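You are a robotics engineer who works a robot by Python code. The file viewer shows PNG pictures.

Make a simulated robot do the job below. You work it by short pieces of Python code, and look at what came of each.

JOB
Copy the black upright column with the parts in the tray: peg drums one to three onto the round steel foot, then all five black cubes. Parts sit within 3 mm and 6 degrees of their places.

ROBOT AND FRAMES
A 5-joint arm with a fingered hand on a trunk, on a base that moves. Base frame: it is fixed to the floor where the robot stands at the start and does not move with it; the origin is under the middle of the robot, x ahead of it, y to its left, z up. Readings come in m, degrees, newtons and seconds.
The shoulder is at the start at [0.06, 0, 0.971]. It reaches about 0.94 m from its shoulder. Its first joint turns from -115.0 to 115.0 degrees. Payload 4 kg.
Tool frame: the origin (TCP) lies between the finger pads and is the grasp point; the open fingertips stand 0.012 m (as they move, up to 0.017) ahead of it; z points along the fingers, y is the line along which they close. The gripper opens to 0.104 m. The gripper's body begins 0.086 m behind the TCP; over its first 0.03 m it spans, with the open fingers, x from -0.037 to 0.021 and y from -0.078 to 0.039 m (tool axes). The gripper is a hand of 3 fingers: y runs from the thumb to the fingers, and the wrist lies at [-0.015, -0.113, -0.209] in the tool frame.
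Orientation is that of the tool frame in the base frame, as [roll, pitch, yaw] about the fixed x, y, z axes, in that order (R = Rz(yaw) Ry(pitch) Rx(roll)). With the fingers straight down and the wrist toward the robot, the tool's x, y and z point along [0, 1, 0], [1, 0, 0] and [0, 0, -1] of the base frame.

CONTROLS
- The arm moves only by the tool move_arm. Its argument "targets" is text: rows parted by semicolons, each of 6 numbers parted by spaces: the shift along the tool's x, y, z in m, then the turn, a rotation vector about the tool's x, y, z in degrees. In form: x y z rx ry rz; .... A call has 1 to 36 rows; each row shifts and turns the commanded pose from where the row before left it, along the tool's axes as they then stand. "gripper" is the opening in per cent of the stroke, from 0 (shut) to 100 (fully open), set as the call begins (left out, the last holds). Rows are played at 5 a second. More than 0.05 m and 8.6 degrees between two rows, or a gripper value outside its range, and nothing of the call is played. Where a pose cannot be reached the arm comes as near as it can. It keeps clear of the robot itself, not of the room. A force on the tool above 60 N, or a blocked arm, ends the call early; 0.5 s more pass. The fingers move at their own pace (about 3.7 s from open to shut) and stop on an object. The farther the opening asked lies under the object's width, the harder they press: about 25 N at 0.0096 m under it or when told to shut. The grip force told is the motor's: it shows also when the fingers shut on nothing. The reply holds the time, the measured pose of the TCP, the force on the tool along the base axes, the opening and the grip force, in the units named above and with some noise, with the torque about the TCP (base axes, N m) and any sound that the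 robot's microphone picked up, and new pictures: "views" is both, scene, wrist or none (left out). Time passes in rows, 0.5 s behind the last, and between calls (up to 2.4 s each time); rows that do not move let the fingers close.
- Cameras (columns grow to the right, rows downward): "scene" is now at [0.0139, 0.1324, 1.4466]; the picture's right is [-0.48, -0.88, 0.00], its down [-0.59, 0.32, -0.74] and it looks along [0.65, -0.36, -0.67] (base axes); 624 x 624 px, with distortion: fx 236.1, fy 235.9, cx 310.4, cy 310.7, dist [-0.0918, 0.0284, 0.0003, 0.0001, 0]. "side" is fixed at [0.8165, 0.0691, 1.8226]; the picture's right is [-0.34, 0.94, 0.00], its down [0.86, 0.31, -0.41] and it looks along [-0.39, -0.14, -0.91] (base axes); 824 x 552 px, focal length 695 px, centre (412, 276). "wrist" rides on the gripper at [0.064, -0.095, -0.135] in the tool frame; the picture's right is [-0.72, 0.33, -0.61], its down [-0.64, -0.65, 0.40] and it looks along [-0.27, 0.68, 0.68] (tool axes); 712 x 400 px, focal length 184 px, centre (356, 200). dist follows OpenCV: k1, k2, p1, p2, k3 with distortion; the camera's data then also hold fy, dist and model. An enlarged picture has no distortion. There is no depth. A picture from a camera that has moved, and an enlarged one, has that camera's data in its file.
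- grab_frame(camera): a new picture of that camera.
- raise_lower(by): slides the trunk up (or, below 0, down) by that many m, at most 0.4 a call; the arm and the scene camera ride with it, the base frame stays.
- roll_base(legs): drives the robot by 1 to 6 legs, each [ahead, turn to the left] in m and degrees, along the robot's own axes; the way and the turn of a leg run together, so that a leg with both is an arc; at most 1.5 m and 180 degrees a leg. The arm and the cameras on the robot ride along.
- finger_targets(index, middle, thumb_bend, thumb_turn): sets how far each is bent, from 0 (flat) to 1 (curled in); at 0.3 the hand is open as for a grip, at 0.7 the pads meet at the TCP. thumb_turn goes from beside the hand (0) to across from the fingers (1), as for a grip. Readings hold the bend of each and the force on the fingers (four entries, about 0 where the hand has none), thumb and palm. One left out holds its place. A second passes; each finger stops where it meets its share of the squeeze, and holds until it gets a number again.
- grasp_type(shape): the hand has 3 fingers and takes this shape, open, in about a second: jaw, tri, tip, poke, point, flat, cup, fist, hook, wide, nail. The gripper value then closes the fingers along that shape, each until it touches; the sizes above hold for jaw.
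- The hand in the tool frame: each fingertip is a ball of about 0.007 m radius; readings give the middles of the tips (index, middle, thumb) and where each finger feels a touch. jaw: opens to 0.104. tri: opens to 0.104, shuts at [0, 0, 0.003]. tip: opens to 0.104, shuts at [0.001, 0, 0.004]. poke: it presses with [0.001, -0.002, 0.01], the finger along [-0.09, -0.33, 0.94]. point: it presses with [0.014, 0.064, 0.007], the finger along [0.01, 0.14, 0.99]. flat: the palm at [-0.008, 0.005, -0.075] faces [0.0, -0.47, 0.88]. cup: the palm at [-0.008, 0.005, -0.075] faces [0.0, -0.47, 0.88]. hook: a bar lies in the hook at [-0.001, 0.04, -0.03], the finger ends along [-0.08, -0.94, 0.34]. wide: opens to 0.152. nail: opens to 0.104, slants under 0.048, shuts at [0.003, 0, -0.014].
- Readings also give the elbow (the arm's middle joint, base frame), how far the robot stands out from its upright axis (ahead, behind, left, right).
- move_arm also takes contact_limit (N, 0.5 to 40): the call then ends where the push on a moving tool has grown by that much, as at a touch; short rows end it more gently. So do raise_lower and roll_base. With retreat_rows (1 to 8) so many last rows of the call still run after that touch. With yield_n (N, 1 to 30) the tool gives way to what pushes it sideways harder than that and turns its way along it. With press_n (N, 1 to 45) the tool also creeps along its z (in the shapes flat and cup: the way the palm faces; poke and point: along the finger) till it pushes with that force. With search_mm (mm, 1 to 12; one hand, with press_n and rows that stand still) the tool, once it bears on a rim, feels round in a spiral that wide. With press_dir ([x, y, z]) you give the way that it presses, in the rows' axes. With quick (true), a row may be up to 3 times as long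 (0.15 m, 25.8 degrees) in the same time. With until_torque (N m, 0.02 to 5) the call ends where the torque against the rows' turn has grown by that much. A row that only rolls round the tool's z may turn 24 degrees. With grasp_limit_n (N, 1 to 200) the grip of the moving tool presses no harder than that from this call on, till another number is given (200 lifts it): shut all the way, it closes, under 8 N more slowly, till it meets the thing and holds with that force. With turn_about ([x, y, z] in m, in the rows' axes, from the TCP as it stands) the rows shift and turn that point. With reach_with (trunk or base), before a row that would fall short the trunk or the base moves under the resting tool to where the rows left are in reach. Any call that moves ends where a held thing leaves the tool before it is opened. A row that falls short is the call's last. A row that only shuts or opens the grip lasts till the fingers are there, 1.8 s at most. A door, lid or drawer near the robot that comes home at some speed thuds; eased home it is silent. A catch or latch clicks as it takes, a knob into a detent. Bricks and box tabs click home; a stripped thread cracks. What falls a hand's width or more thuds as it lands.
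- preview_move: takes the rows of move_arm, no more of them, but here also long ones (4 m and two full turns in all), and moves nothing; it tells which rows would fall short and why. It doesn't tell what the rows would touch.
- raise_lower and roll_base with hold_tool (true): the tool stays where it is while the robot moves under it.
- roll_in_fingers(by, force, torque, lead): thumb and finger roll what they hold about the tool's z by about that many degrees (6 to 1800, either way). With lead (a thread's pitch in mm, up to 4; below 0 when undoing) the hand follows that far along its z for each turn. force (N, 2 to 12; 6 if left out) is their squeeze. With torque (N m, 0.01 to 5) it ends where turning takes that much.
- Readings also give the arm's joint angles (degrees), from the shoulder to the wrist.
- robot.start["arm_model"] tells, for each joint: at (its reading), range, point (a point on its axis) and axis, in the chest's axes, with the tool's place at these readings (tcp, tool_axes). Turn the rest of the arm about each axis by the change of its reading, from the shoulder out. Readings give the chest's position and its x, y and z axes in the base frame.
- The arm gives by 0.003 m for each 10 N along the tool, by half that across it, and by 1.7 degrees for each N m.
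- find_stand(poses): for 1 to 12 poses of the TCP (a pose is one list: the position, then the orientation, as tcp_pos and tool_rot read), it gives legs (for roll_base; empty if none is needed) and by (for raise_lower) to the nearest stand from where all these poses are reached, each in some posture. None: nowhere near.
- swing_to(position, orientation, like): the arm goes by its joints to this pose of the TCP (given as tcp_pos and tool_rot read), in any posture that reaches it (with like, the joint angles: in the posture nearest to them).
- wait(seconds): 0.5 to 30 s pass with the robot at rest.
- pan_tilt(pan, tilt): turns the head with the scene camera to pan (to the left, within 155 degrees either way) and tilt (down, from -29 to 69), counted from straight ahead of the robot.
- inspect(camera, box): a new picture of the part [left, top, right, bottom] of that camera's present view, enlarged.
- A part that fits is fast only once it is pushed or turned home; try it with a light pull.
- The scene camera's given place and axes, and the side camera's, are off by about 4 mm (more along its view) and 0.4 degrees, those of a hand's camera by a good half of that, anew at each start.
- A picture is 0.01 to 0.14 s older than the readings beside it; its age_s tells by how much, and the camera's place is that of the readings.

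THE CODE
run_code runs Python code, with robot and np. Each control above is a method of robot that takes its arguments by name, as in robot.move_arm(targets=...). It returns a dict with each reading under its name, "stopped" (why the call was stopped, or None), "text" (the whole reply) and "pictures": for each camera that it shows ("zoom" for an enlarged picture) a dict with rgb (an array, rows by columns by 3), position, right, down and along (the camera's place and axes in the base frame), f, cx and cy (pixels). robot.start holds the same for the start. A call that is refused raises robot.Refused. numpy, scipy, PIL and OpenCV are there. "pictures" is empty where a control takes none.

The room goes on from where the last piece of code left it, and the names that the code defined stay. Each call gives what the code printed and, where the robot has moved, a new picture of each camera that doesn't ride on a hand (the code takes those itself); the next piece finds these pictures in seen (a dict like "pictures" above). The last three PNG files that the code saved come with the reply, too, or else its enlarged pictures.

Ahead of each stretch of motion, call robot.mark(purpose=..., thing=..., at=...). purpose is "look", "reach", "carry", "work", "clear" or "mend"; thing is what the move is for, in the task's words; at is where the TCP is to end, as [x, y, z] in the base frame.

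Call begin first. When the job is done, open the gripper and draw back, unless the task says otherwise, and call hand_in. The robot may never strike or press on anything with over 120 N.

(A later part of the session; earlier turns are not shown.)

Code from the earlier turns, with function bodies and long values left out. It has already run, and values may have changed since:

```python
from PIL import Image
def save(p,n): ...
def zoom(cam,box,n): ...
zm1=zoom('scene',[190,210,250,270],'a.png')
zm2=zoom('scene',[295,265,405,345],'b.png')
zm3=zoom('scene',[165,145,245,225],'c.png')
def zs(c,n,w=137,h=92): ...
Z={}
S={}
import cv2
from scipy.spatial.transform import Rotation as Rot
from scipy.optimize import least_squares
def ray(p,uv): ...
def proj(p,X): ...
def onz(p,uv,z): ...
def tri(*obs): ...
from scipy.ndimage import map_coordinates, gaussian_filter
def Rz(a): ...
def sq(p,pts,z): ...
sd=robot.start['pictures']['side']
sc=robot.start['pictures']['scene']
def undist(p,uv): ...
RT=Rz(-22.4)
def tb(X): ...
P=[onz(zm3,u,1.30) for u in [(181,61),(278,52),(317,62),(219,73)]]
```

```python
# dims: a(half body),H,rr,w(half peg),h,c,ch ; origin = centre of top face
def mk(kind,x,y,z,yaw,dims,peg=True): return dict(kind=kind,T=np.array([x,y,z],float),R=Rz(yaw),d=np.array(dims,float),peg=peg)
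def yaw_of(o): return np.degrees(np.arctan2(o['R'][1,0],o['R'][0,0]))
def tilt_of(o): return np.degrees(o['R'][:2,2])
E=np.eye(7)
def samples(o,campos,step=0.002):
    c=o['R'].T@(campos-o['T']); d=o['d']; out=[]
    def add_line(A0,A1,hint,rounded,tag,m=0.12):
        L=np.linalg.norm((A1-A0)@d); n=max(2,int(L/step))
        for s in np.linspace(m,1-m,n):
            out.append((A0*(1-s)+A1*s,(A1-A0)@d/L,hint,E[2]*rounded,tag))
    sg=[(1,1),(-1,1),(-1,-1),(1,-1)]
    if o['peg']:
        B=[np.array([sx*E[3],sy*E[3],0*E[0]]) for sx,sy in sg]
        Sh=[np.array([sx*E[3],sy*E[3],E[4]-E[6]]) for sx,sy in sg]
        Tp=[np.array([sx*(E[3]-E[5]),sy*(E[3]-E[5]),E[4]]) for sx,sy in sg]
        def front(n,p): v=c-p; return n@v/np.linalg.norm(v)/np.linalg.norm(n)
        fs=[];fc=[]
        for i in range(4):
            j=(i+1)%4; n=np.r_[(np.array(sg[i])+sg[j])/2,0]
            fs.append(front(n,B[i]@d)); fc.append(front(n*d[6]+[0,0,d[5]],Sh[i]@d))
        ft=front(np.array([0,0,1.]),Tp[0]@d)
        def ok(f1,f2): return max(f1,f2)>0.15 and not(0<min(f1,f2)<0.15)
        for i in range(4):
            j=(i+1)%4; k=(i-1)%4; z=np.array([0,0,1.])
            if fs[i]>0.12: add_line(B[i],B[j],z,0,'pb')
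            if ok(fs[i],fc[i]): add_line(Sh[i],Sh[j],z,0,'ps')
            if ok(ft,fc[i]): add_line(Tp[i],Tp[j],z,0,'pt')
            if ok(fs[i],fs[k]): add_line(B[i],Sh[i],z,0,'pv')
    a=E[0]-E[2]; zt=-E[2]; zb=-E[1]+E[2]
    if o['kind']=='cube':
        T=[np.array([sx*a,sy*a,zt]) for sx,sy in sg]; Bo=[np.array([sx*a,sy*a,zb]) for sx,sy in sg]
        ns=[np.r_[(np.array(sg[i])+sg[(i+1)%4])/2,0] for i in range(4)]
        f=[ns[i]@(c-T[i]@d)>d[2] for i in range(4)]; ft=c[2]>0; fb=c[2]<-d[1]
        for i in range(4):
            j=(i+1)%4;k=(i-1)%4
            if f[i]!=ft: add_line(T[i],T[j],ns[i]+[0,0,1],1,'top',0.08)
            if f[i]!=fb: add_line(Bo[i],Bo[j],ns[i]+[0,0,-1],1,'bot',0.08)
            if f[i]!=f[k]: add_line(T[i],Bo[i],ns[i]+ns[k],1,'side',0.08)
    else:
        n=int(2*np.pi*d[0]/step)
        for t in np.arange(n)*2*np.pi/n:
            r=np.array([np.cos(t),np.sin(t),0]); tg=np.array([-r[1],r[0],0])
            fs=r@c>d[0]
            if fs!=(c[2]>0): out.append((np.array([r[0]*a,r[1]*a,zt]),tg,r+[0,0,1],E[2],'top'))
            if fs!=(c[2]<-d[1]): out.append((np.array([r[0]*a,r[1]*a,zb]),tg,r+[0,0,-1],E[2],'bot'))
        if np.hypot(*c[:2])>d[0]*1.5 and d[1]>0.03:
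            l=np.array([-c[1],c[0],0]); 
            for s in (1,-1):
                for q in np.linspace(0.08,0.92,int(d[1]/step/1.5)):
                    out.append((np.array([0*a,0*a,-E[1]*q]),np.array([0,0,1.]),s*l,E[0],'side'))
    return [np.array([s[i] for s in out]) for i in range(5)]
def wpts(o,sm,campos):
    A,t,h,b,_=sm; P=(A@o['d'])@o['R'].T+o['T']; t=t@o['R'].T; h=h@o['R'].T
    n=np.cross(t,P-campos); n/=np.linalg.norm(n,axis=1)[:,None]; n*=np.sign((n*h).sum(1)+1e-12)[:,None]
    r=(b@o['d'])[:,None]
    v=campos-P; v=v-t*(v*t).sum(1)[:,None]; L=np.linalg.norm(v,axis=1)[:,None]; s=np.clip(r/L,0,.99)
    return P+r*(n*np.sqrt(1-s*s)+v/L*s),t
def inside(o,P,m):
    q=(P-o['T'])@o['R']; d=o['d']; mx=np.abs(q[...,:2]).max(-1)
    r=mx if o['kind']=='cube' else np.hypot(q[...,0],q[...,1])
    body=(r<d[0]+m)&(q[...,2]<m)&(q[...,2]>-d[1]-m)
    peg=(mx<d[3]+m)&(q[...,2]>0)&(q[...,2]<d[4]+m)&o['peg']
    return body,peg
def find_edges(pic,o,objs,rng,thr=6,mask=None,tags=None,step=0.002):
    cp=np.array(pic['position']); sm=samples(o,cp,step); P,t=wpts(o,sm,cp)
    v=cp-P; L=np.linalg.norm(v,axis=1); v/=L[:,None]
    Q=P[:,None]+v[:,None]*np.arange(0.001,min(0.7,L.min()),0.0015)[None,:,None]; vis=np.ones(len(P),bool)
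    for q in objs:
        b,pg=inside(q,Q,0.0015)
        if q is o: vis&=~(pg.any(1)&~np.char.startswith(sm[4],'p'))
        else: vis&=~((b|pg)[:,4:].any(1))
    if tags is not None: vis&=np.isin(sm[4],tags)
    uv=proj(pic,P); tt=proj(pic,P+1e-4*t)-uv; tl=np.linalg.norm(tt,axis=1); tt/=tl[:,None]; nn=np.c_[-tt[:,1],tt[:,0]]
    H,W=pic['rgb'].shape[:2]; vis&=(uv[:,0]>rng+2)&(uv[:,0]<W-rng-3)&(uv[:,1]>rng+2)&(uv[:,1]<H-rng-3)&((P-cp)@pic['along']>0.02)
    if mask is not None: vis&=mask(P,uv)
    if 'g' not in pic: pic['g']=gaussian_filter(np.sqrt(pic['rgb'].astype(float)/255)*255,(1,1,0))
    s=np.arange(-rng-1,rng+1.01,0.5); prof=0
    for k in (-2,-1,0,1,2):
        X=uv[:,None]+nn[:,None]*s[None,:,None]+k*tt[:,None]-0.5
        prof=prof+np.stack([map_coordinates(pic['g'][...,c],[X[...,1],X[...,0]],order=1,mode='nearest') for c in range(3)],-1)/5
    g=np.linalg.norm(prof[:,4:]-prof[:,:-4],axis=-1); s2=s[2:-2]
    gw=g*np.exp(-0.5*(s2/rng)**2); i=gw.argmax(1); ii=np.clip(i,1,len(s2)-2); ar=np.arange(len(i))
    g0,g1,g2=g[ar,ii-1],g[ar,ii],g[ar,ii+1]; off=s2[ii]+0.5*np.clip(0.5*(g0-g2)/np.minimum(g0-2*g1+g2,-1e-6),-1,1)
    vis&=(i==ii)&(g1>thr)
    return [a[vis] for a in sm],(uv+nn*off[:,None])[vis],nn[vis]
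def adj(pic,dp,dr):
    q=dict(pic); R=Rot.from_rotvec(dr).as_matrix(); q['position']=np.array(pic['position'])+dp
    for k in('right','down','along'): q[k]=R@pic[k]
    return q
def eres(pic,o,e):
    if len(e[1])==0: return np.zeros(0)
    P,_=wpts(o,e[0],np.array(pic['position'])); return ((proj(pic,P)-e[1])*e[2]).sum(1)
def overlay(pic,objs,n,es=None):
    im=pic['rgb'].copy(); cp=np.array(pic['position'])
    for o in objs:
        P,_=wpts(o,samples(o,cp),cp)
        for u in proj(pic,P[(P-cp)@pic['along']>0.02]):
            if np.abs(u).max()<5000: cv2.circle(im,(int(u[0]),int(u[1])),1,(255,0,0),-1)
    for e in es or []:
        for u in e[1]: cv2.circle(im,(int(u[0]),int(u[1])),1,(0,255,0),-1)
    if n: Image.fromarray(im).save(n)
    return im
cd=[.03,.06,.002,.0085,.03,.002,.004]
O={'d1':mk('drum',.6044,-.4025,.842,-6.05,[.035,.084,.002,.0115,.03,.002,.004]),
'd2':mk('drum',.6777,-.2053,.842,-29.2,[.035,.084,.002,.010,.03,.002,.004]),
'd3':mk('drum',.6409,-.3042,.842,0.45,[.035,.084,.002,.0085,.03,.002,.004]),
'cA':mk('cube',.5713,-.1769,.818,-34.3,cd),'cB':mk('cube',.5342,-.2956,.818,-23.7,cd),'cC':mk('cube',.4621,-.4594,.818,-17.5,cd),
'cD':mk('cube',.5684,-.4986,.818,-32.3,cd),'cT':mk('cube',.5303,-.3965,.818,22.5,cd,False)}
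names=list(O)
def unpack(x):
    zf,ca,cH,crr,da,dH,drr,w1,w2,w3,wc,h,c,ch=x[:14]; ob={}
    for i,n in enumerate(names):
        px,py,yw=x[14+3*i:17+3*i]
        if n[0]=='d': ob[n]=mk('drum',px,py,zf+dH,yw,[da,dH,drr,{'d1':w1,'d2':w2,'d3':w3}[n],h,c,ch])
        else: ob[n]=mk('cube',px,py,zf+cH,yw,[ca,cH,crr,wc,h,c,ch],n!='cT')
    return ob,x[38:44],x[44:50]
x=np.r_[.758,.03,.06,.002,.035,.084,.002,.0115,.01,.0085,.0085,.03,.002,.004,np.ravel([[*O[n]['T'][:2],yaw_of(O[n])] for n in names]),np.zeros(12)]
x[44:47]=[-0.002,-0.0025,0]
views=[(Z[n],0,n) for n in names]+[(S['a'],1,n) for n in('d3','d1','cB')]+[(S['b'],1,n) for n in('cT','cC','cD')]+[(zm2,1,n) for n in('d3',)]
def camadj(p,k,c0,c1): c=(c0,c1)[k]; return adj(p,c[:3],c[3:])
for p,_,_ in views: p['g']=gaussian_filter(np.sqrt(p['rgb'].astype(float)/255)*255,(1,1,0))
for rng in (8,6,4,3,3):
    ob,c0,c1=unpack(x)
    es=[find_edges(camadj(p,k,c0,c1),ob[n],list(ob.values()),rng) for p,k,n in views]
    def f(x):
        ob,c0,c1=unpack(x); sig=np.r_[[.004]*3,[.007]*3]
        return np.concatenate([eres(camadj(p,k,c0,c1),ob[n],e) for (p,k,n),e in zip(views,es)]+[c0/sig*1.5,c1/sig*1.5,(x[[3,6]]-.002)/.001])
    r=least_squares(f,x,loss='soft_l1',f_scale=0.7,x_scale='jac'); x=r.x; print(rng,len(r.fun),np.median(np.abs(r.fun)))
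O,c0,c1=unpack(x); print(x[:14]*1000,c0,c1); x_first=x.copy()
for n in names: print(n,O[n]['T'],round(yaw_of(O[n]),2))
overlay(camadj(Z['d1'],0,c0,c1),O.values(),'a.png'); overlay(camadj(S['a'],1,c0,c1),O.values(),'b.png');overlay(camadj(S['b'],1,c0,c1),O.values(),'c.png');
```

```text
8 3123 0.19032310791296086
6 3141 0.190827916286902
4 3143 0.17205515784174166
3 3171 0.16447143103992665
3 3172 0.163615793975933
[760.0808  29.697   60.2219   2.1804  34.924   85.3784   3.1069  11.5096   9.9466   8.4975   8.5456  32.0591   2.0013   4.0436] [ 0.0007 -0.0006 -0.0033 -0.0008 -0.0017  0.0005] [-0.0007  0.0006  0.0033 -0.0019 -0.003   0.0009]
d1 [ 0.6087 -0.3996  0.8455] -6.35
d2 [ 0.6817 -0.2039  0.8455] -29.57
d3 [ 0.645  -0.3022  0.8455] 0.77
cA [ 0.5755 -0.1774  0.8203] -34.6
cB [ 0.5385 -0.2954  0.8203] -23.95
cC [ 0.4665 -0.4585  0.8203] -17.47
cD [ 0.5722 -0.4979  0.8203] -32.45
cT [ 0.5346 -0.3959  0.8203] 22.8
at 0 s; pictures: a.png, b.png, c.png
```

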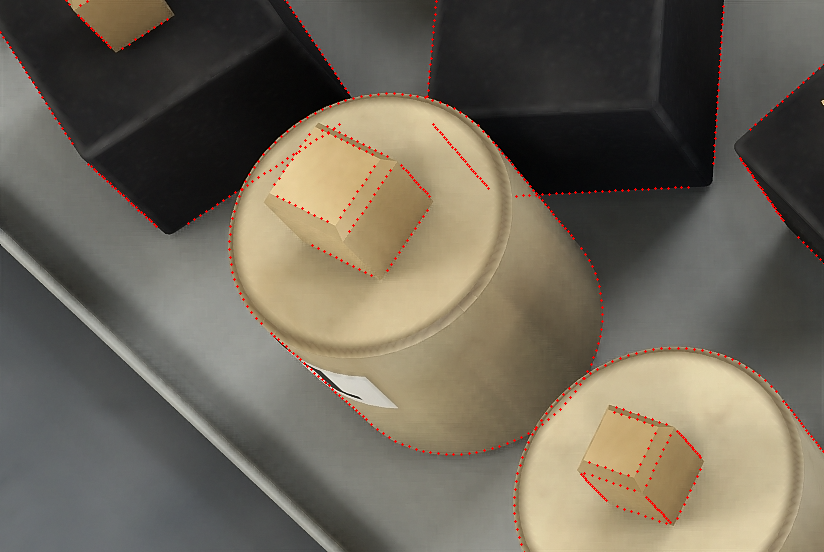

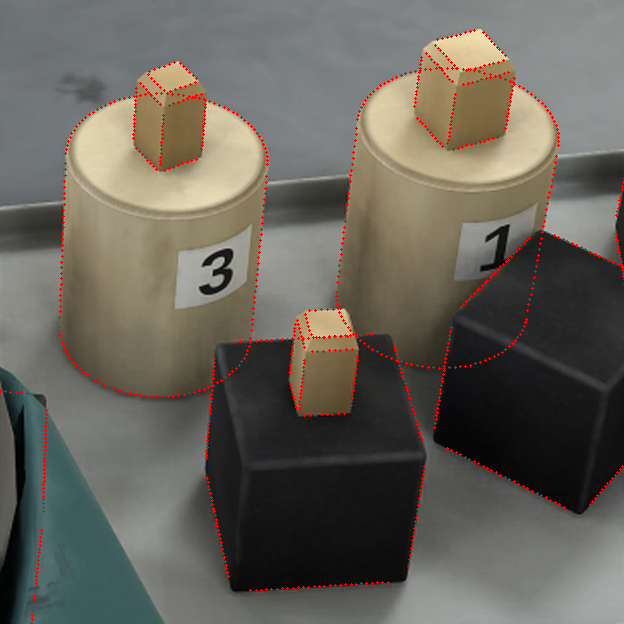

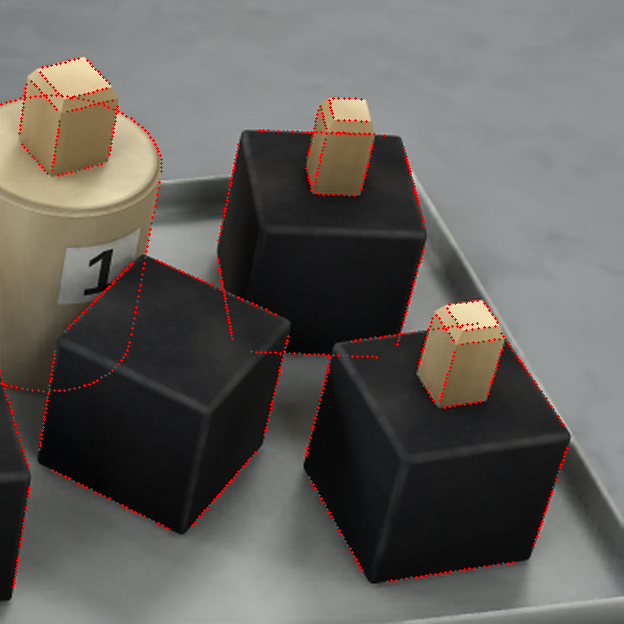

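```python
def side(p): return adj(p,c0[:3],c0[3:])
pf=side(Z['foot'])
xf=np.array([.699,-.031,.769,-22.4,.07,.012,.013])
def mf(x): return mk('drum',x[0],x[1],x[2],x[3],[x[4],x[5],.001,x[6],.032,.002,.004])
xf[:2]=onz(pf,(408,252.5),.801)[:2]
for rng in (6,4,3,3):
    o=mf(xf); e=find_edges(pf,o,[o],rng)
    r=least_squares(lambda x:np.r_[eres(pf,mf(x),e),(x[4]-.07)/.00002,(x[5]-.012)/.01],xf,loss='soft_l1',f_scale=.5,x_scale='jac'); xf=r.x
print(xf,np.median(np.abs(r.fun))); O['foot']=mf(xf); overlay(pf,[O['foot']],'a.png')
for n,o in O.items(): print(n,tb(o['T']),round(yaw_of(o)-xf[3],1))
for i in range(3):
    g=robot.grab_frame(camera='wrist'); w=g['pictures']['wrist']; print(g.keys(),w['position'],w['along'],w['right'])
print(robot.start['tcp_pos'],robot.start['tool_rot'])
AM=robot.start['arm_model']
def fk(q):
    p=np.array(AM['tcp']); R=np.array(AM['tool_axes']).T
    for j in (6,5,3,1,0):
        a=np.array(AM['axis'][j]); Rj=Rot.from_rotvec(a/np.linalg.norm(a)*np.radians(q[j]-AM['at'][j])).as_matrix(); o=np.array(AM['point'][j])
        p=o+Rj@(p-o); R=Rj@R
    return p,R
print(fk([0,20.94,0,82.5,0,39.56,0]))
R0=Rot.from_euler('xyz',robot.start['tool_rot'],degrees=True).as_matrix()
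print(R0.T@(w['position']-robot.start['tcp_pos']),R0.T@w['right'],R0.T@w['down'],R0.T@w['along'])
zoom('wrist',[280,150,420,330],'b.png'); zoom('side',[680,380,824,540],'c.png');
```

```text
[  0.6979  -0.0336   0.7587 -22.5073   0.07     0.0028   0.0125] 0.5664447881460555
d1 [ 0.715  -0.1375  0.8455] 16.2
d2 [0.7079 0.0712 0.8455] -7.1
d3 [ 0.7115 -0.0336  0.8455] 23.3
cA [0.5997 0.0553 0.8203] -12.1
cB [ 0.6104 -0.0679  0.8203] -1.4
cC [ 0.6061 -0.2462  0.8203] 5.0
cD [ 0.7188 -0.2423  0.8203] -9.9
cT [ 0.6452 -0.1623  0.8203] 45.3
foot [0.658  0.2349 0.7587] 0.0
dict_keys(['stopped', 'text', 'taken', 'pictures']) [0.449  0.3677 1.156 ] [ 0.7145  0.1679 -0.6792] [ 0.6771 -0.4106  0.6108]
dict_keys(['stopped', 'text', 'taken', 'pictures']) [0.449  0.3677 1.156 ] [ 0.7145  0.1679 -0.6792] [ 0.6771 -0.4106  0.6108]
dict_keys(['stopped', 'text', 'taken', 'pictures']) [0.449  0.3677 1.156 ] [ 0.7145  0.1679 -0.6792] [ 0.6771 -0.4106  0.6108]
[0.5632, 0.3679, 1.0177] [179.9, -0.1, 124.5]
(array([0.6832, 0.015 , 0.0484]), array([[ 0.0001,  1.    ,  0.    ],
       [ 1.    , -0.0001,  0.0001],
       [ 0.0001, -0.    , -1.    ]]))
[ 0.0648 -0.094  -0.1384] [-0.7208  0.3265 -0.6115] [-0.6395 -0.6535  0.4047] [-0.2675  0.6828  0.6799]
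at 0 s; pictures: a.png, b.png, c.png
```

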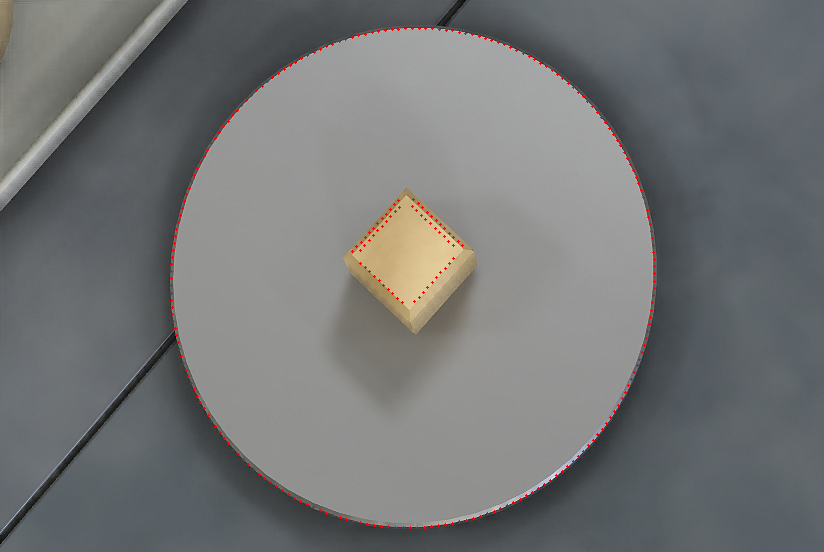

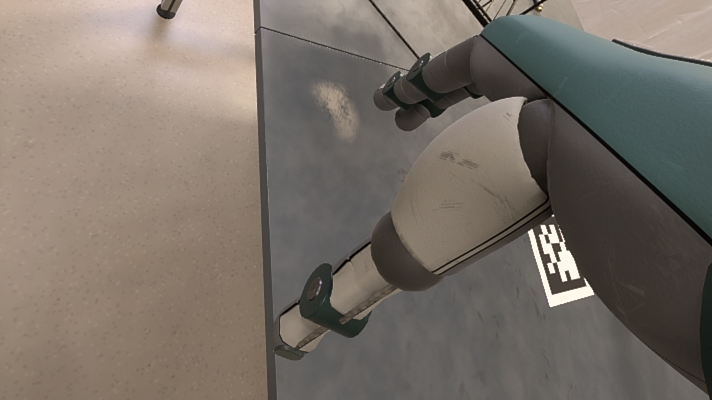

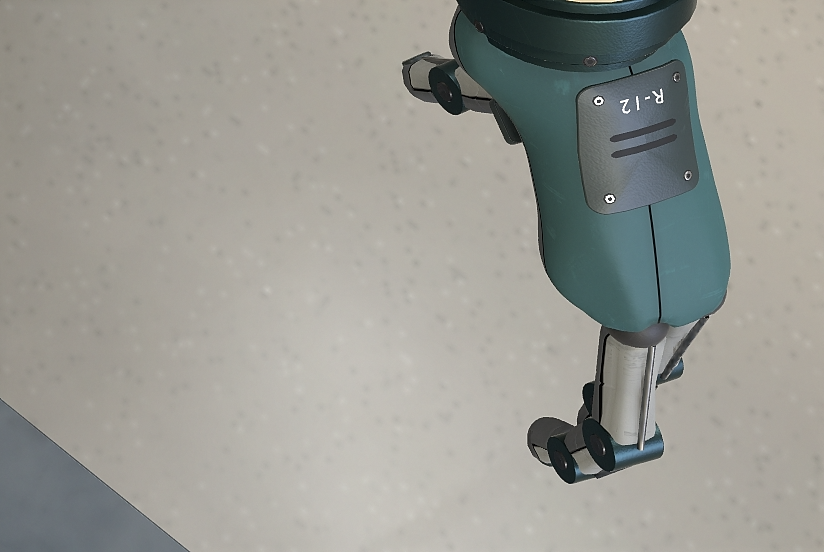

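```python
sg=np.array([(-1,-1),(-1,1),(1,1),(1,-1)])
uvs=np.array([(407,196),(463,249),(409,309),(353,256),(407,187),(474,251),(410,320),(343,259),(415,335),(479,264)])+0.5
def fp(x):
    X=np.r_[np.c_[sg*(x[4]-.002),[x[5]]*4],np.c_[sg*x[4],[x[5]-.004]*4],np.c_[sg[[2,1]]*x[4],[0,0]]]@Rz(x[3]).T+[x[0],x[1],.768]
    return (proj(pf,X)-uvs).ravel()
r=least_squares(fp,[.698,-.033,.768,-22.4,.013,.032]); print(r.x,np.abs(r.fun).max())
O['foot']=mk('drum',r.x[0],r.x[1],.768,r.x[3],[.07,.01,.001,.013,.032,.002,.004]); overlay(pf,[O['foot']],'a.png')
def tipsw(st,p=None):
    R=Rot.from_euler('xyz',st['tool_rot'],degrees=True).as_matrix(); return np.array(st['fingertips'])@R.T+(st['tcp_pos'] if p is None else p)
def drawtips(pic,Ts,n):
    im=pic['rgb'].copy()
    for T,col in zip(Ts,[(255,0,0),(0,255,0)]):
        for X,u in zip(T,proj(pic,T)):
            cv2.circle(im,(int(u[0]),int(u[1])),int(.007*pic['f']/((X-pic['position'])@pic['along'])),col,1)
    Image.fromarray(im).save(n)
CAMP=np.array([.064,-.095,-.135])
pc=w['position']-R0@CAMP
zw=zoom('wrist',[280,160,420,320],'b.png'); zs0=zoom('side',[680,385,824,530],'c.png')
drawtips(zw,[tipsw(robot.start),tipsw(robot.start,pc)],'b.png'); drawtips(side(zs0),[tipsw(robot.start),tipsw(robot.start,pc)],'c.png')
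```

```text
[  0.6984  -0.0325  68.0401 -22.312    0.0129   0.0315] 1.8245852620462983
at 0 s; pictures: a.png, b.png, c.png
```

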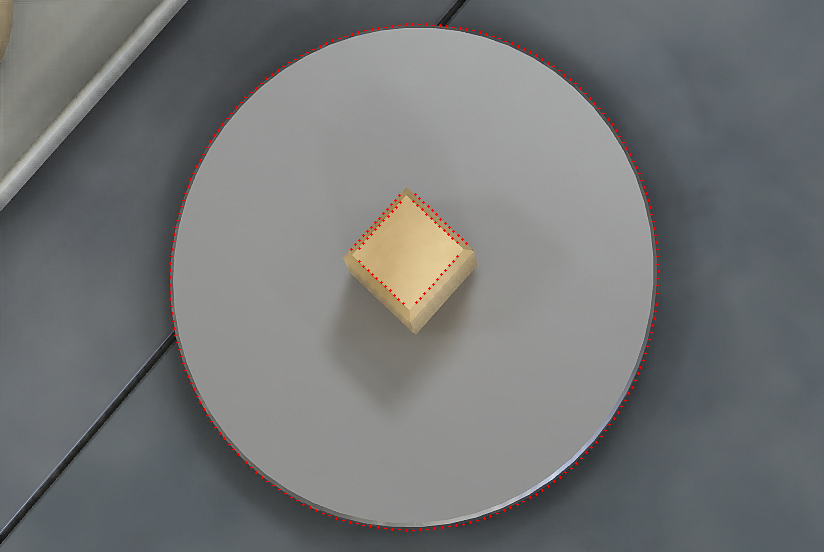

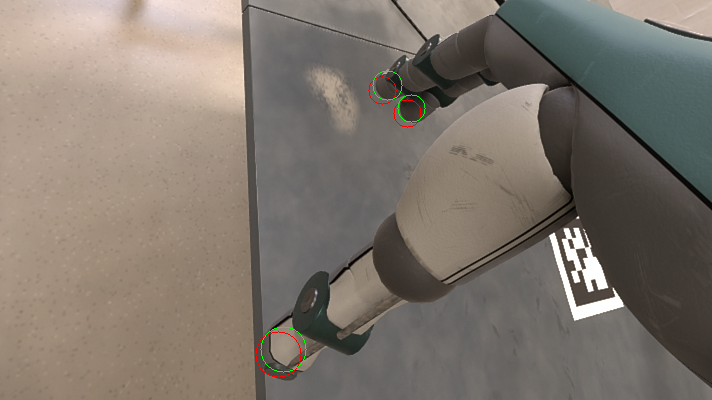

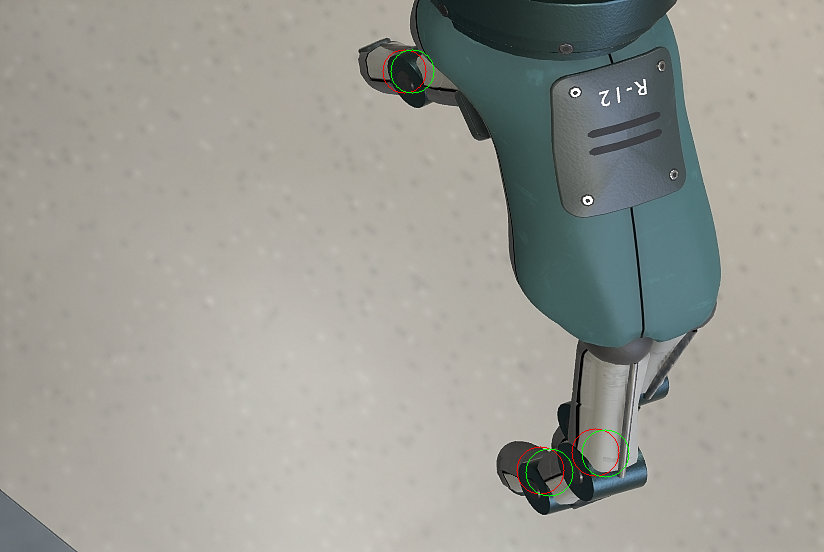

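```python
LOG=[]
def rec(r,show=True):
    global st
    st=r; LOG.append({k:v for k,v in r.items() if k!='pictures'})
    if show: print(r['text'])
    return r
g=O['d1']['T']-[0,0,.012]
robot.mark(purpose='reach',thing='drum one',at=[float(v) for v in g])
r=rec(robot.roll_base(legs=[[0,47.5]]))
print({k:{a:b for a,b in v.items() if a!='rgb'} for k,v in r['pictures'].items()})
w=robot.grab_frame(camera='wrist')['pictures']['wrist']
R1=Rot.from_euler('xyz',st['tool_rot'],degrees=True).as_matrix()
print(R1.T@(w['position']-st['tcp_pos']),R1.T@w['right'],R1.T@w['down'],R1.T@w['along'])
```

```text
t: 2.6
tcp_pos: [0.116, 0.6627, 1.0196]
tool_rot: [-180.0, -0.2, 171.5]
ft_force: [-0.3, 0.3, 0.0]
wrist_torque: [0.02, 0.0, -0.03]
opening: 0.1035
finger_force: 0.0
shape: jaw
bend: [0.3, 0.3, 0.3, 0.97]
finger forces: [0.1, 0.0, 0.0, 0.0, 0.0, 0.1]
fingertips: [[0.0058, 0.0581, 0.0032], [-0.0114, 0.0588, 0.0043], [-0.0004, -0.0589, 0.0023]]
joint angles: [-34.7, 21.0, 0.0, 82.4, 0.0, 39.7, 0.3]
elbow: [0.0661, 0.1994, 1.2764]
trunk travel left (down, up): [-0.484, 0.506]
robot x, y, heading: [0.003, -0.0039, 47.0]
stands out: [0.638, 0.286, 0.416, 0.326]
chest position: [-0.0, 0.0002, 0.9714]
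chest axes: [[0.6814, 0.7319, -0.0001], [-0.7319, 0.6814, 0.0], [0.0001, 0.0001, 1.0]]
head pan, tilt: [-28.9, 42.3]
{'scene': {'position': array([-0.0872,  0.1003,  1.4467]), 'right': array([ 0.312 , -0.9501,  0.0001]), 'down': array([-0.6389, -0.2099, -0.7401]), 'along': array([ 0.7031,  0.2309, -0.6725]), 'f': 236.1, 'cx': 310.4, 'cy': 310.7, 'fy': 235.9, 'dist': array([-0.0918,  0.0284,  0.0003,  0.0001,  0.    ]), 'model': 'radial', 'age_s': 0.043}}
[ 0.0655 -0.0946 -0.1368] [-0.7187  0.3256 -0.6142] [-0.6407 -0.6533  0.4035] [-0.2699  0.6835  0.6782]
at 3 s; pictures: scene, side
```

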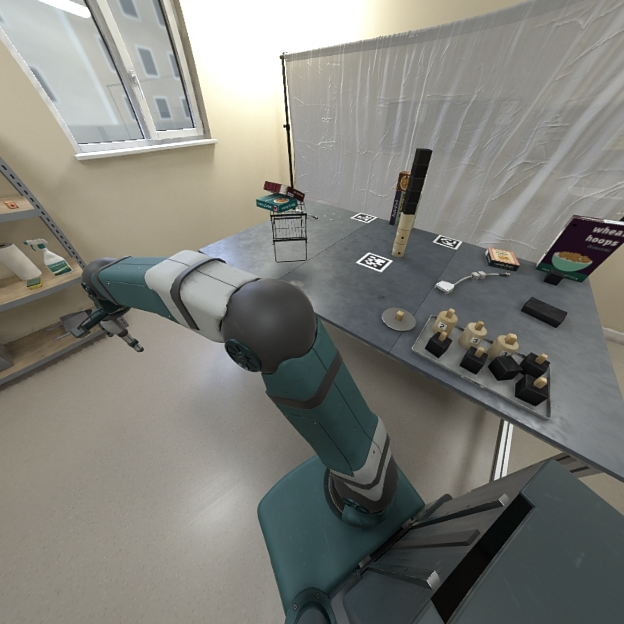

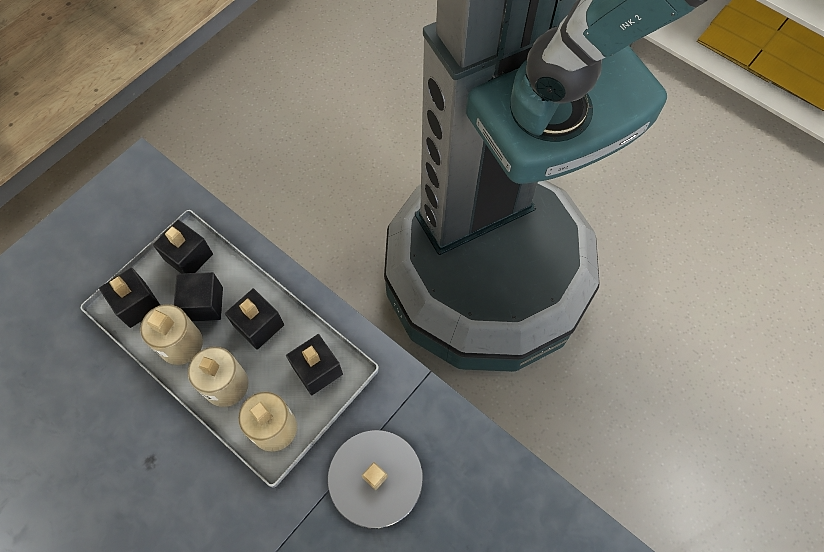

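```python
S['f']=zoom('scene',[373,293,425,345],'a.png')
S['g']=zoom('scene',[418,305,474,361],'b.png')
S['h']=zoom('scene',[480,330,556,406],'c.png')
S['m']=zoom('scene',[355,145,475,265],'c.png')
def chest(s): return np.array(s['chest position']),np.array(s['chest axes']).T
for s,ww in((robot.start,robot.start['pictures']['wrist']),(st,w)):
    p,R=chest(s); print(R.T@(ww['position']-p),R.T@ww['right'],R.T@ww['along'],R.T@(s['tcp_pos']-p),fk(s['joint angles'])[0])
```

```text
[0.4491 0.3674 0.1847] [ 0.6771 -0.4107  0.6107] [ 0.7145  0.168  -0.6792] [0.5633 0.3676 0.0464] [0.5636 0.3671 0.0489]
[0.4491 0.3667 0.1853] [ 0.6763 -0.4102  0.6118] [ 0.715   0.1661 -0.679 ] [0.5639 0.3665 0.0483] [0.5637 0.3672 0.0484]
at 3 s; pictures: a.png, b.png, c.png
```

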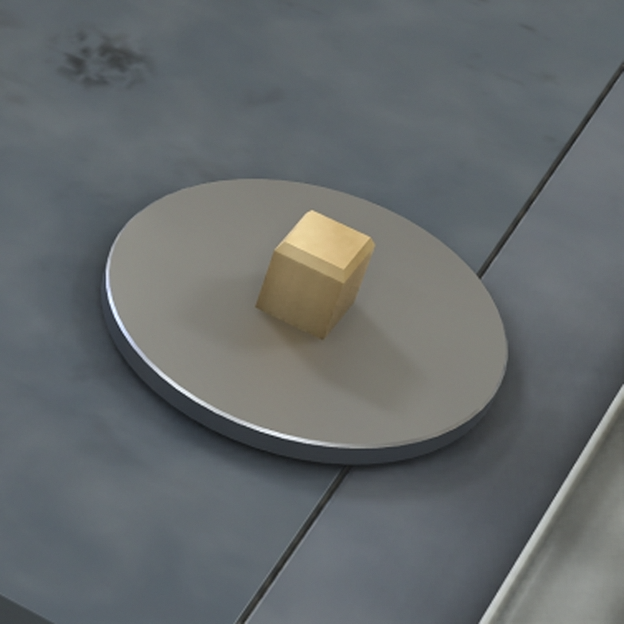

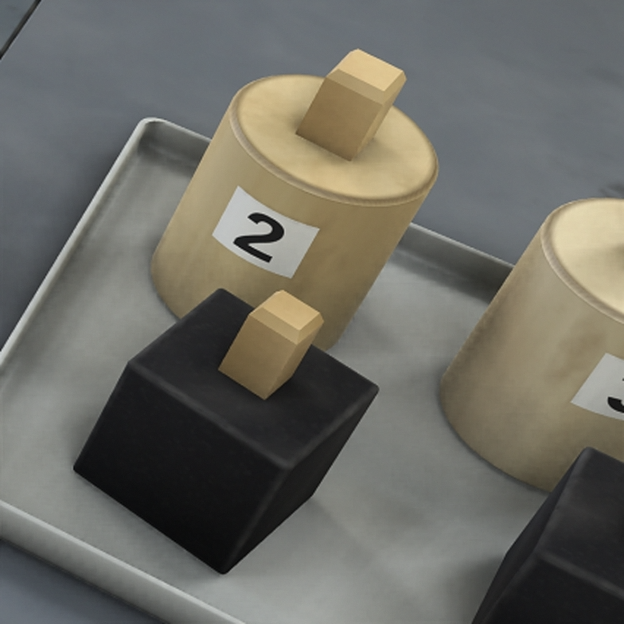

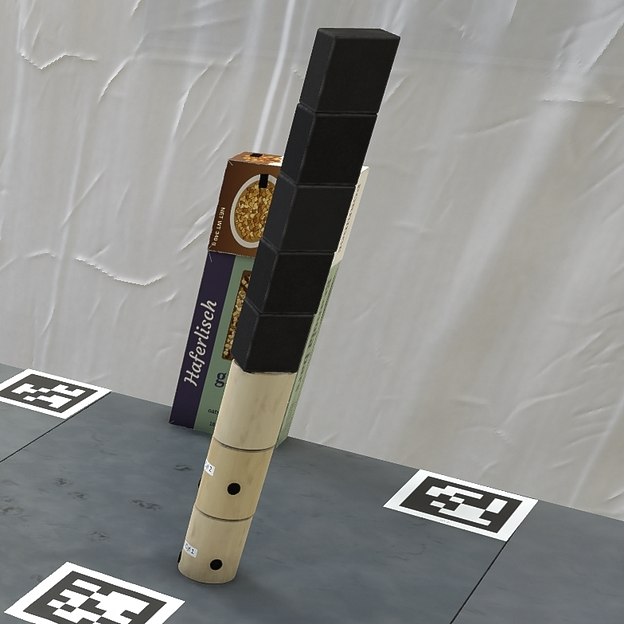

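```python
def Rcam(p): return np.c_[p['right'],p['down'],p['along']]
def madj(p,c): R=Rcam(p); return adj(p,R@c[:3],R@c[3:])
def prep(p):
    if 'g' not in p: p['g']=gaussian_filter(np.sqrt(p['rgb'].astype(float)/255)*255,(1,1,0))
    return p
DIM={'d1':[.035,.085,.003,.0115,.032,.002,.004],'d2':[.035,.085,.003,.010,.032,.002,.004],'d3':[.035,.085,.003,.0085,.032,.002,.004],'foot':[.07,.01,.001,.013,.032,.002,.004]}
for n in names[3:]: DIM[n]=[.0299,.06,.0025,.0085,.032,.002,.004]
def part(n,x,y,z,yw): return mk('cube' if n[0]=='c' else 'drum',x,y,z,yw,DIM[n],n!='cT')
allN=names+['foot']
def unp(x):
    ob={n:part(n,x[2+3*i],x[3+3*i],(x[1] if n=='foot' else x[0]+DIM[n][1]),x[4+3*i]) for i,n in enumerate(allN)}
    return ob,dict(side=x[29:35],scene=x[35:41],wrist=x[41:47]),x[47:].reshape(-1,6)
xb=np.r_[.760,.768,np.ravel([[*O[n]['T'][:2],yaw_of(O[n])] for n in allN]),np.zeros(18)]
xb[29:35]=np.r_[Rcam(sd).T@c0[:3],Rcam(sd).T@c0[3:]]; xb[35:41]=np.r_[Rcam(sc).T@c1[:3],Rcam(sc).T@c1[3:]]
PT=['pb','ps','pt','pv']
V=[(Z[n],'side',n,None,None) for n in allN]+[(S['a'],'scene',n,None,None) for n in('d3','d1','cB')]+[(S['b'],'scene',n,None,None) for n in('cT','cC','cD')]+[(S['f'],'scene','foot',0,None)]+[(S['g'],'scene',n,0,None) for n in('d2','cA')]+[(S['h'],'scene',n,0,None) for n in('d1','cT','cC','cD')]
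xb=np.r_[xb,np.zeros(6)]
T0=tipsw(robot.start,(pc+fk(robot.start['joint angles'])[0]+robot.start['chest position'])/2)
def vp(v,C,N):
    p=madj(prep(v[0]),C[v[1]]); return p if v[3] is None else madj(p,N[v[3]])
def bundle(rngs):
    global xb,O,CAL
    for rng in rngs:
        ob,C,N=unp(xb)
        es=[find_edges(vp(v,C,N),ob[v[2]],list(ob.values()),rng,mask=v[4],tags=PT if v[2]=='foot' else None) for v in V]
        def f(x):
            ob,C,N=unp(x); sig=np.r_[.004,.004,.007,[.007]*3]
            return np.concatenate([0.5*eres(vp(v,C,N),ob[v[2]],e) for v,e in zip(V,es)]+[C['side']/sig,C['scene']/sig,C['wrist']/sig/.55,(N/np.r_[[.0004]*3,[.0007]*3]).ravel(),
              (proj(madj(zs0,C['side']),T0)-[(576,446),(521,465),(382,72)]).ravel()/4,(proj(madj(zw,C['wrist']),T0)-[(386,85),(409,111),(283,353)]).ravel()/3])
        r=least_squares(f,xb,loss='soft_l1',f_scale=1,x_scale='jac',max_nfev=15); xb=r.x; print(rng,len(r.fun),np.median(np.abs(r.fun))*2)
    O,CAL,N=unp(xb); print(CAL,N,r.fun[-12:])
    print([(v[1],v[2],len(e[1]),round(float(np.median(np.abs(eres(vp(v,CAL,N),O[v[2]],e)))),2)) for v,e in zip(V,es) if len(e[1])])
    for n in allN: print(n,O[n]['T'],round(yaw_of(O[n]),2))
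bundle((10,6,3,3))
overlay(madj(S['f'],CAL['scene']),O.values(),'a.png');
```

```text
10 4310 0.35932968774084045
6 4259 0.33367673171421985
3 4294 0.29334383461123803
3 4295 0.29263053316561083
{'side': array([ 0.0034,  0.0019, -0.005 , -0.0008, -0.003 , -0.0031]), 'scene': array([-0.002 , -0.0042, -0.0074,  0.0049, -0.0026, -0.0036]), 'wrist': array([ 0.0003,  0.0001,  0.0002, -0.0002,  0.0007,  0.0004])} [[ 0.0001  0.0001  0.0005 -0.0002 -0.0001 -0.0006]] [ 0.0423  0.9303  0.0985  0.7907  1.6221 -0.1773  0.0568  0.6053  0.6186 -0.2634 -0.319  -0.1577]
[('side', 'd1', 236, 0.39), ('side', 'd2', 228, 0.4), ('side', 'd3', 255, 0.31), ('side', 'cA', 218, 0.3), ('side', 'cB', 218, 0.19), ('side', 'cC', 204, 0.17), ('side', 'cD', 191, 0.35), ('side', 'cT', 127, 0.18), ('side', 'foot', 70, 0.07), ('scene', 'd3', 227, 0.44), ('scene', 'd1', 204, 0.38), ('scene', 'cB', 239, 0.29), ('scene', 'cT', 161, 0.35), ('scene', 'cC', 244, 0.19), ('scene', 'cD', 185, 0.25), ('scene', 'foot', 108, 0.11), ('scene', 'd2', 177, 0.51), ('scene', 'cA', 204, 0.4), ('scene', 'd1', 211, 0.42), ('scene', 'cT', 161, 0.23), ('scene', 'cC', 246, 0.25), ('scene', 'cD', 145, 0.24)]
d1 [ 0.6111 -0.3965  0.8506] -6.19
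d2 [ 0.6836 -0.2002  0.8506] -29.11
d3 [ 0.6472 -0.2988  0.8506] 0.93
cA [ 0.5771 -0.1739  0.8256] -34.41
cB [ 0.5404 -0.2923  0.8256] -23.93
cC [ 0.4689 -0.4559  0.8256] -17.46
cD [ 0.575  -0.4951  0.8256] -32.22
cT [ 0.5369 -0.393   0.8256] 23.2
foot [ 0.6997 -0.0285  0.7735] -22.18
at 3 s; pictures: a.png
```

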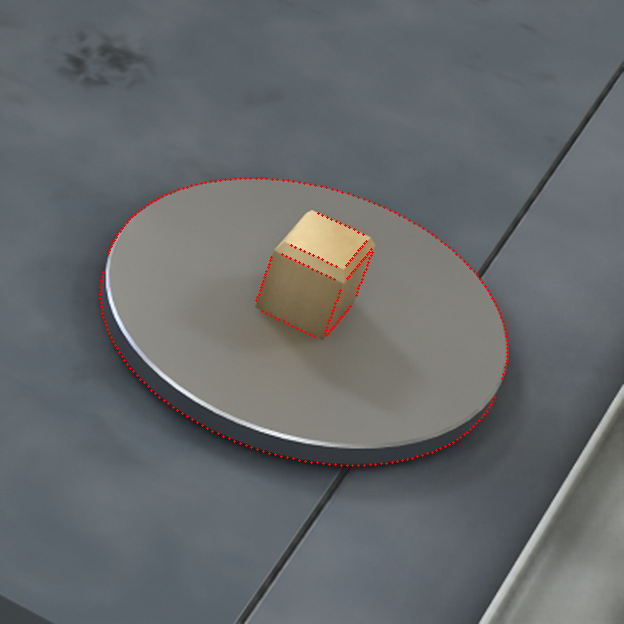

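```python
def shoulder(s=None):
    p,R=chest(s or st); return p+R@[.06,0,0]
def cyl(p,Sx=None):
    Sx=shoulder() if Sx is None else Sx
    d=np.array(p[:2])-Sx[:2]; r=np.hypot(*d); return np.array([np.arctan2(d[1],d[0]),r,p[2]])
def uncyl(c):
    Sx=shoulder(); return np.array([Sx[0]+c[1]*np.cos(c[0]),Sx[1]+c[1]*np.sin(c[0]),c[2]])
def azim(p,Sx=None): c=cyl(p,Sx); return np.degrees(c[0]-np.arcsin(.015/c[1]))
RD=np.array([[0,1,0],[1,0,0],[0,0,-1.]])
def Rdown(p): return Rz(azim(p))@RD
def orth(R): u,_,v=np.linalg.svd(R); return u@v
def Rread(s): return Rot.from_euler('xyz',s['tool_rot'],degrees=True).as_matrix()
HE=[]   # camera pose in the tool frame, from readings
def note_he(s,w):
    R=Rread(s); p,Rf=fk(s['joint angles']); cp,cR=chest(s); Rf=orth(cR@Rf)
    HE.append((R.T@(w['position']-s['tcp_pos']),R.T@Rcam(w),Rf.T@(w['position']-cp-cR@p),Rf.T@Rcam(w)))
note_he(robot.start,robot.start['pictures']['wrist']); note_he(st,w)
CAMR=orth(np.mean([h[1] for h in HE]+[h[3] for h in HE],0))
def tool_from(w): R=orth(Rcam(w)@CAMR.T); return w['position']-R@CAMP,R
def meas(add=True):
    w=robot.grab_frame(camera='wrist')['pictures']['wrist']
    if add: note_he(st,w)
    return tool_from(w)
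def rows_for(poses,start):
    p,R=start; out=[]
    for q,Q in poses:
        out.append(np.r_[R.T@(q-p),np.degrees(Rot.from_matrix(R.T@Q).as_rotvec())]); p,R=q,Q
    return '; '.join(' '.join('%.5f'%v for v in r) for r in out)
def resample(P,vmax=.047,acc=.012):
    P=np.array(P); s=np.r_[0,np.cumsum(np.linalg.norm(np.diff(P,axis=0),axis=1))]; n=1
    while True:
        k=np.arange(n); v=np.minimum(vmax,acc*(np.minimum(k,n-1-k)+.6))
        if v.sum()>=s[-1]: break
        n+=1
    t=np.cumsum(v)/v.sum()*s[-1]
    return np.c_[[np.interp(t,s,P[:,i]) for i in range(3)]].T
def brief(r): print({k:r.get(k) for k in('stopped','t','tcp_pos','tool_rot','ft_force','wrist_torque','opening','finger_force','finger forces','joint angles','chest position')})
def play(poses,full=False,**kw):
    global CMD
    r=rec(robot.move_arm(targets=rows_for(poses,CMD),**kw),full)
    if not full: brief(r)
    CMD=poses[-1]; return r
def err(m=None):
    m=m or meas(); print('meas',m[0],'minus cmd mm',(m[0]-CMD[0])*1000,'rot(tool) deg',np.degrees(Rot.from_matrix(CMD[1].T@m[1]).as_rotvec())); return m
def ss(t,a=0,b=1): t=np.clip((t-a)/(b-a),0,1); return t*t*(3-2*t)
CMD=meas(False)
goal=O['d1']['T']+[0,0,.06]
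a,b=cyl(CMD[0]),cyl(goal)
P=[uncyl([a[0]+(b[0]-a[0])*(1-(1-t)**2),a[1]+(b[1]-a[1])*ss(t,0,.8),a[2]+(b[2]-a[2])*np.clip((t-.5)/.5,0,1)**2]) for t in np.linspace(0,1,300)]
Q=resample(P,.049,.016); print(len(Q),np.degrees(a[0]),np.degrees(b[0]),b[1]); print(Q[-9:])
poses=[(q,Rdown(q)) for q in Q]
pv=robot.preview_move(targets=rows_for(poses,CMD)); print(pv)
```

```text
33 83.19461026355066 -37.6945864527622 0.7206813312101445
[[ 0.7159 -0.1492  1.0189]
 [ 0.7065 -0.196   1.0155]
 [ 0.6937 -0.2418  1.0102]
 [ 0.6775 -0.2861  1.0022]
 [ 0.6575 -0.3279  0.99  ]
 [ 0.6343 -0.3648  0.9704]
 [ 0.617  -0.3889  0.9431]
 [ 0.6116 -0.396   0.92  ]
 [ 0.6111 -0.3965  0.9106]]
{'stopped': None, 'text': 'every row is in reach\nfingertips at the last pose, as now bent (base frame): [[0.662, -0.428, 0.905], [0.652, -0.442, 0.904], [0.567, -0.359, 0.906]]', 'every row is in reach': '', 'fingertips at the last pose, as now bent (base frame)': [[0.662, -0.428, 0.905], [0.652, -0.442, 0.904], [0.567, -0.359, 0.906]], 'pictures': {}}
at 3 s; pictures: scene, side
```

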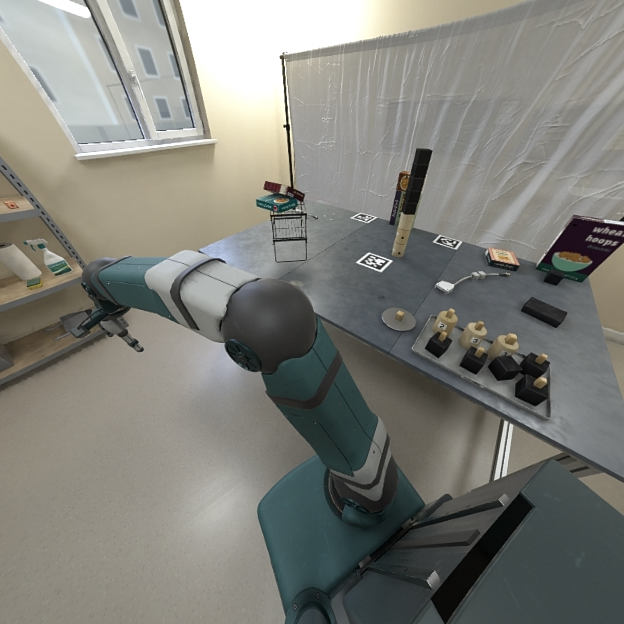

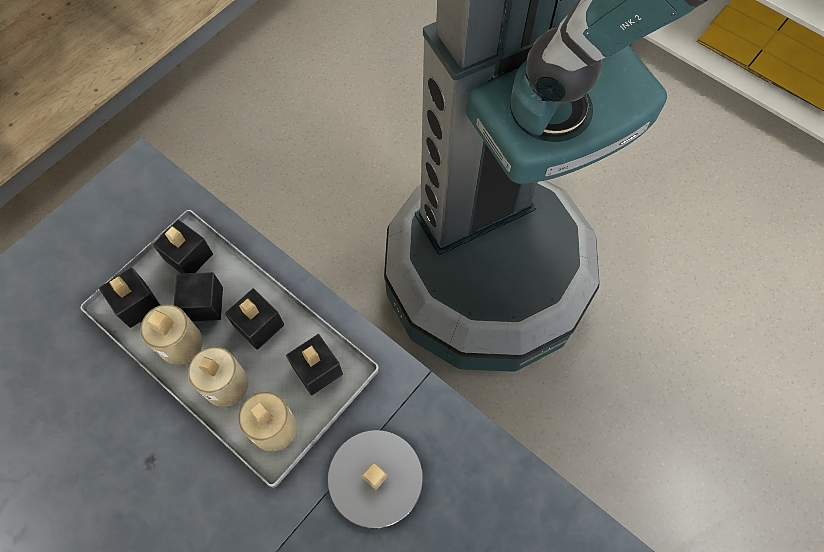

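```python
robot.mark(purpose='reach',thing='drum one',at=[float(v) for v in O['d1']['T']-[0,0,.012]])
r=play(poses,gripper=88); m=err()
print(np.array([h[0] for h in HE]),np.array([h[2] for h in HE]))
for t in ('0 0 0 0 0 0','1 0 0 0 0 0'):
    print(robot.preview_move(targets=t)['text'])
print(np.array(st['fingertips'])@CMD[1].T+CMD[0],st['fingertips'])
def zat(cam,X,half,n=None):
    p=robot.grab_frame(camera=cam)['pictures'][cam]; X=np.array(X)
    u=proj(p,X)[0]; h=half*p['f']/((X-p['position'])@p['along']); H,W=p['rgb'].shape[:2]
    if 'dist' in p:
        q=(u-[p['cx'],p['cy']])/p['f']; r2=q@q; u=np.array([p['cx'],p['cy']])+p['f']*q*(1+p['dist'][0]*r2+p['dist'][1]*r2*r2)
    h=max(h,H/12)
    z=robot.inspect(camera=cam,box=[float(max(0,u[0]-h)),float(max(0,u[1]-h)),float(min(W,u[0]+h)),float(min(H,u[1]+h))])['pictures']['zoom']
    if n: save(z,n)
    return prep(z)
W1=zat('wrist',O['d1']['T']-[0,0,.02],.075); W1b=zat('wrist',O['d1']['T']-[0,0,.02],.2)
overlay(madj(W1,CAL['wrist']),O.values(),'a.png'); overlay(madj(W1b,CAL['wrist']),O.values(),'b.png')
zs1=zat('side',m[0],.08); drawtips(madj(zs1,CAL['side']),[tipsw(st),tipsw(st,m[0])],'c.png'); st1=st
```

```text
{'stopped': None, 't': 9.5, 'tcp_pos': [0.614, -0.3959, 0.9086], 'tool_rot': [179.8, 0.1, 51.4], 'ft_force': [0.2, 0.1, -0.1], 'wrist_torque': [0.0, 0.02, 0.04], 'opening': 0.0908, 'finger_force': 0.0, 'finger forces': [0.0, 0.0, 0.0, 0.0, 0.0, 0.0], 'joint angles': [85.7, 43.1, 0.0, 65.2, 0.0, 34.4, -0.1], 'chest position': [0.0001, -0.0, 0.9714]}
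meas [ 0.6132 -0.3963  0.9092] minus cmd mm [ 2.0912  0.2548 -1.4359] rot(tool) deg [-0.1365 -0.0478 -0.2561]
[[ 0.0648 -0.094  -0.1384]
 [ 0.0655 -0.0946 -0.1368]
 [ 0.0631 -0.0952 -0.1357]] [[ 0.0654 -0.0942 -0.1356]
 [ 0.0648 -0.095  -0.1365]
 [ 0.0634 -0.095  -0.1355]]
every row is in reach
fingertips at the last pose, as now bent (base frame): [[0.658, -0.425, 0.904], [0.647, -0.438, 0.904], [0.571, -0.362, 0.905]]
would fall short: row 1 (row 1: the arm can't take that pose from this posture; short by 0.952 m and 2.0 degrees; no clear posture reaches the last pose from here; with reach_with the robot looks for a place from which the rows are in reach)
fingertips at the last pose, as now bent (base frame): [[1.285, 0.354, 0.904], [1.274, 0.341, 0.904], [1.198, 0.417, 0.905]]
[[ 0.6549 -0.4251  0.9066]
 [ 0.6452 -0.4381  0.9065]
 [ 0.5688 -0.3633  0.9079]] [[0.0053, 0.052, 0.004], [-0.0109, 0.0526, 0.0041], [-0.0007, -0.0539, 0.0027]]
at 10 s; pictures: scene, side, a.png, b.png, c.png
```

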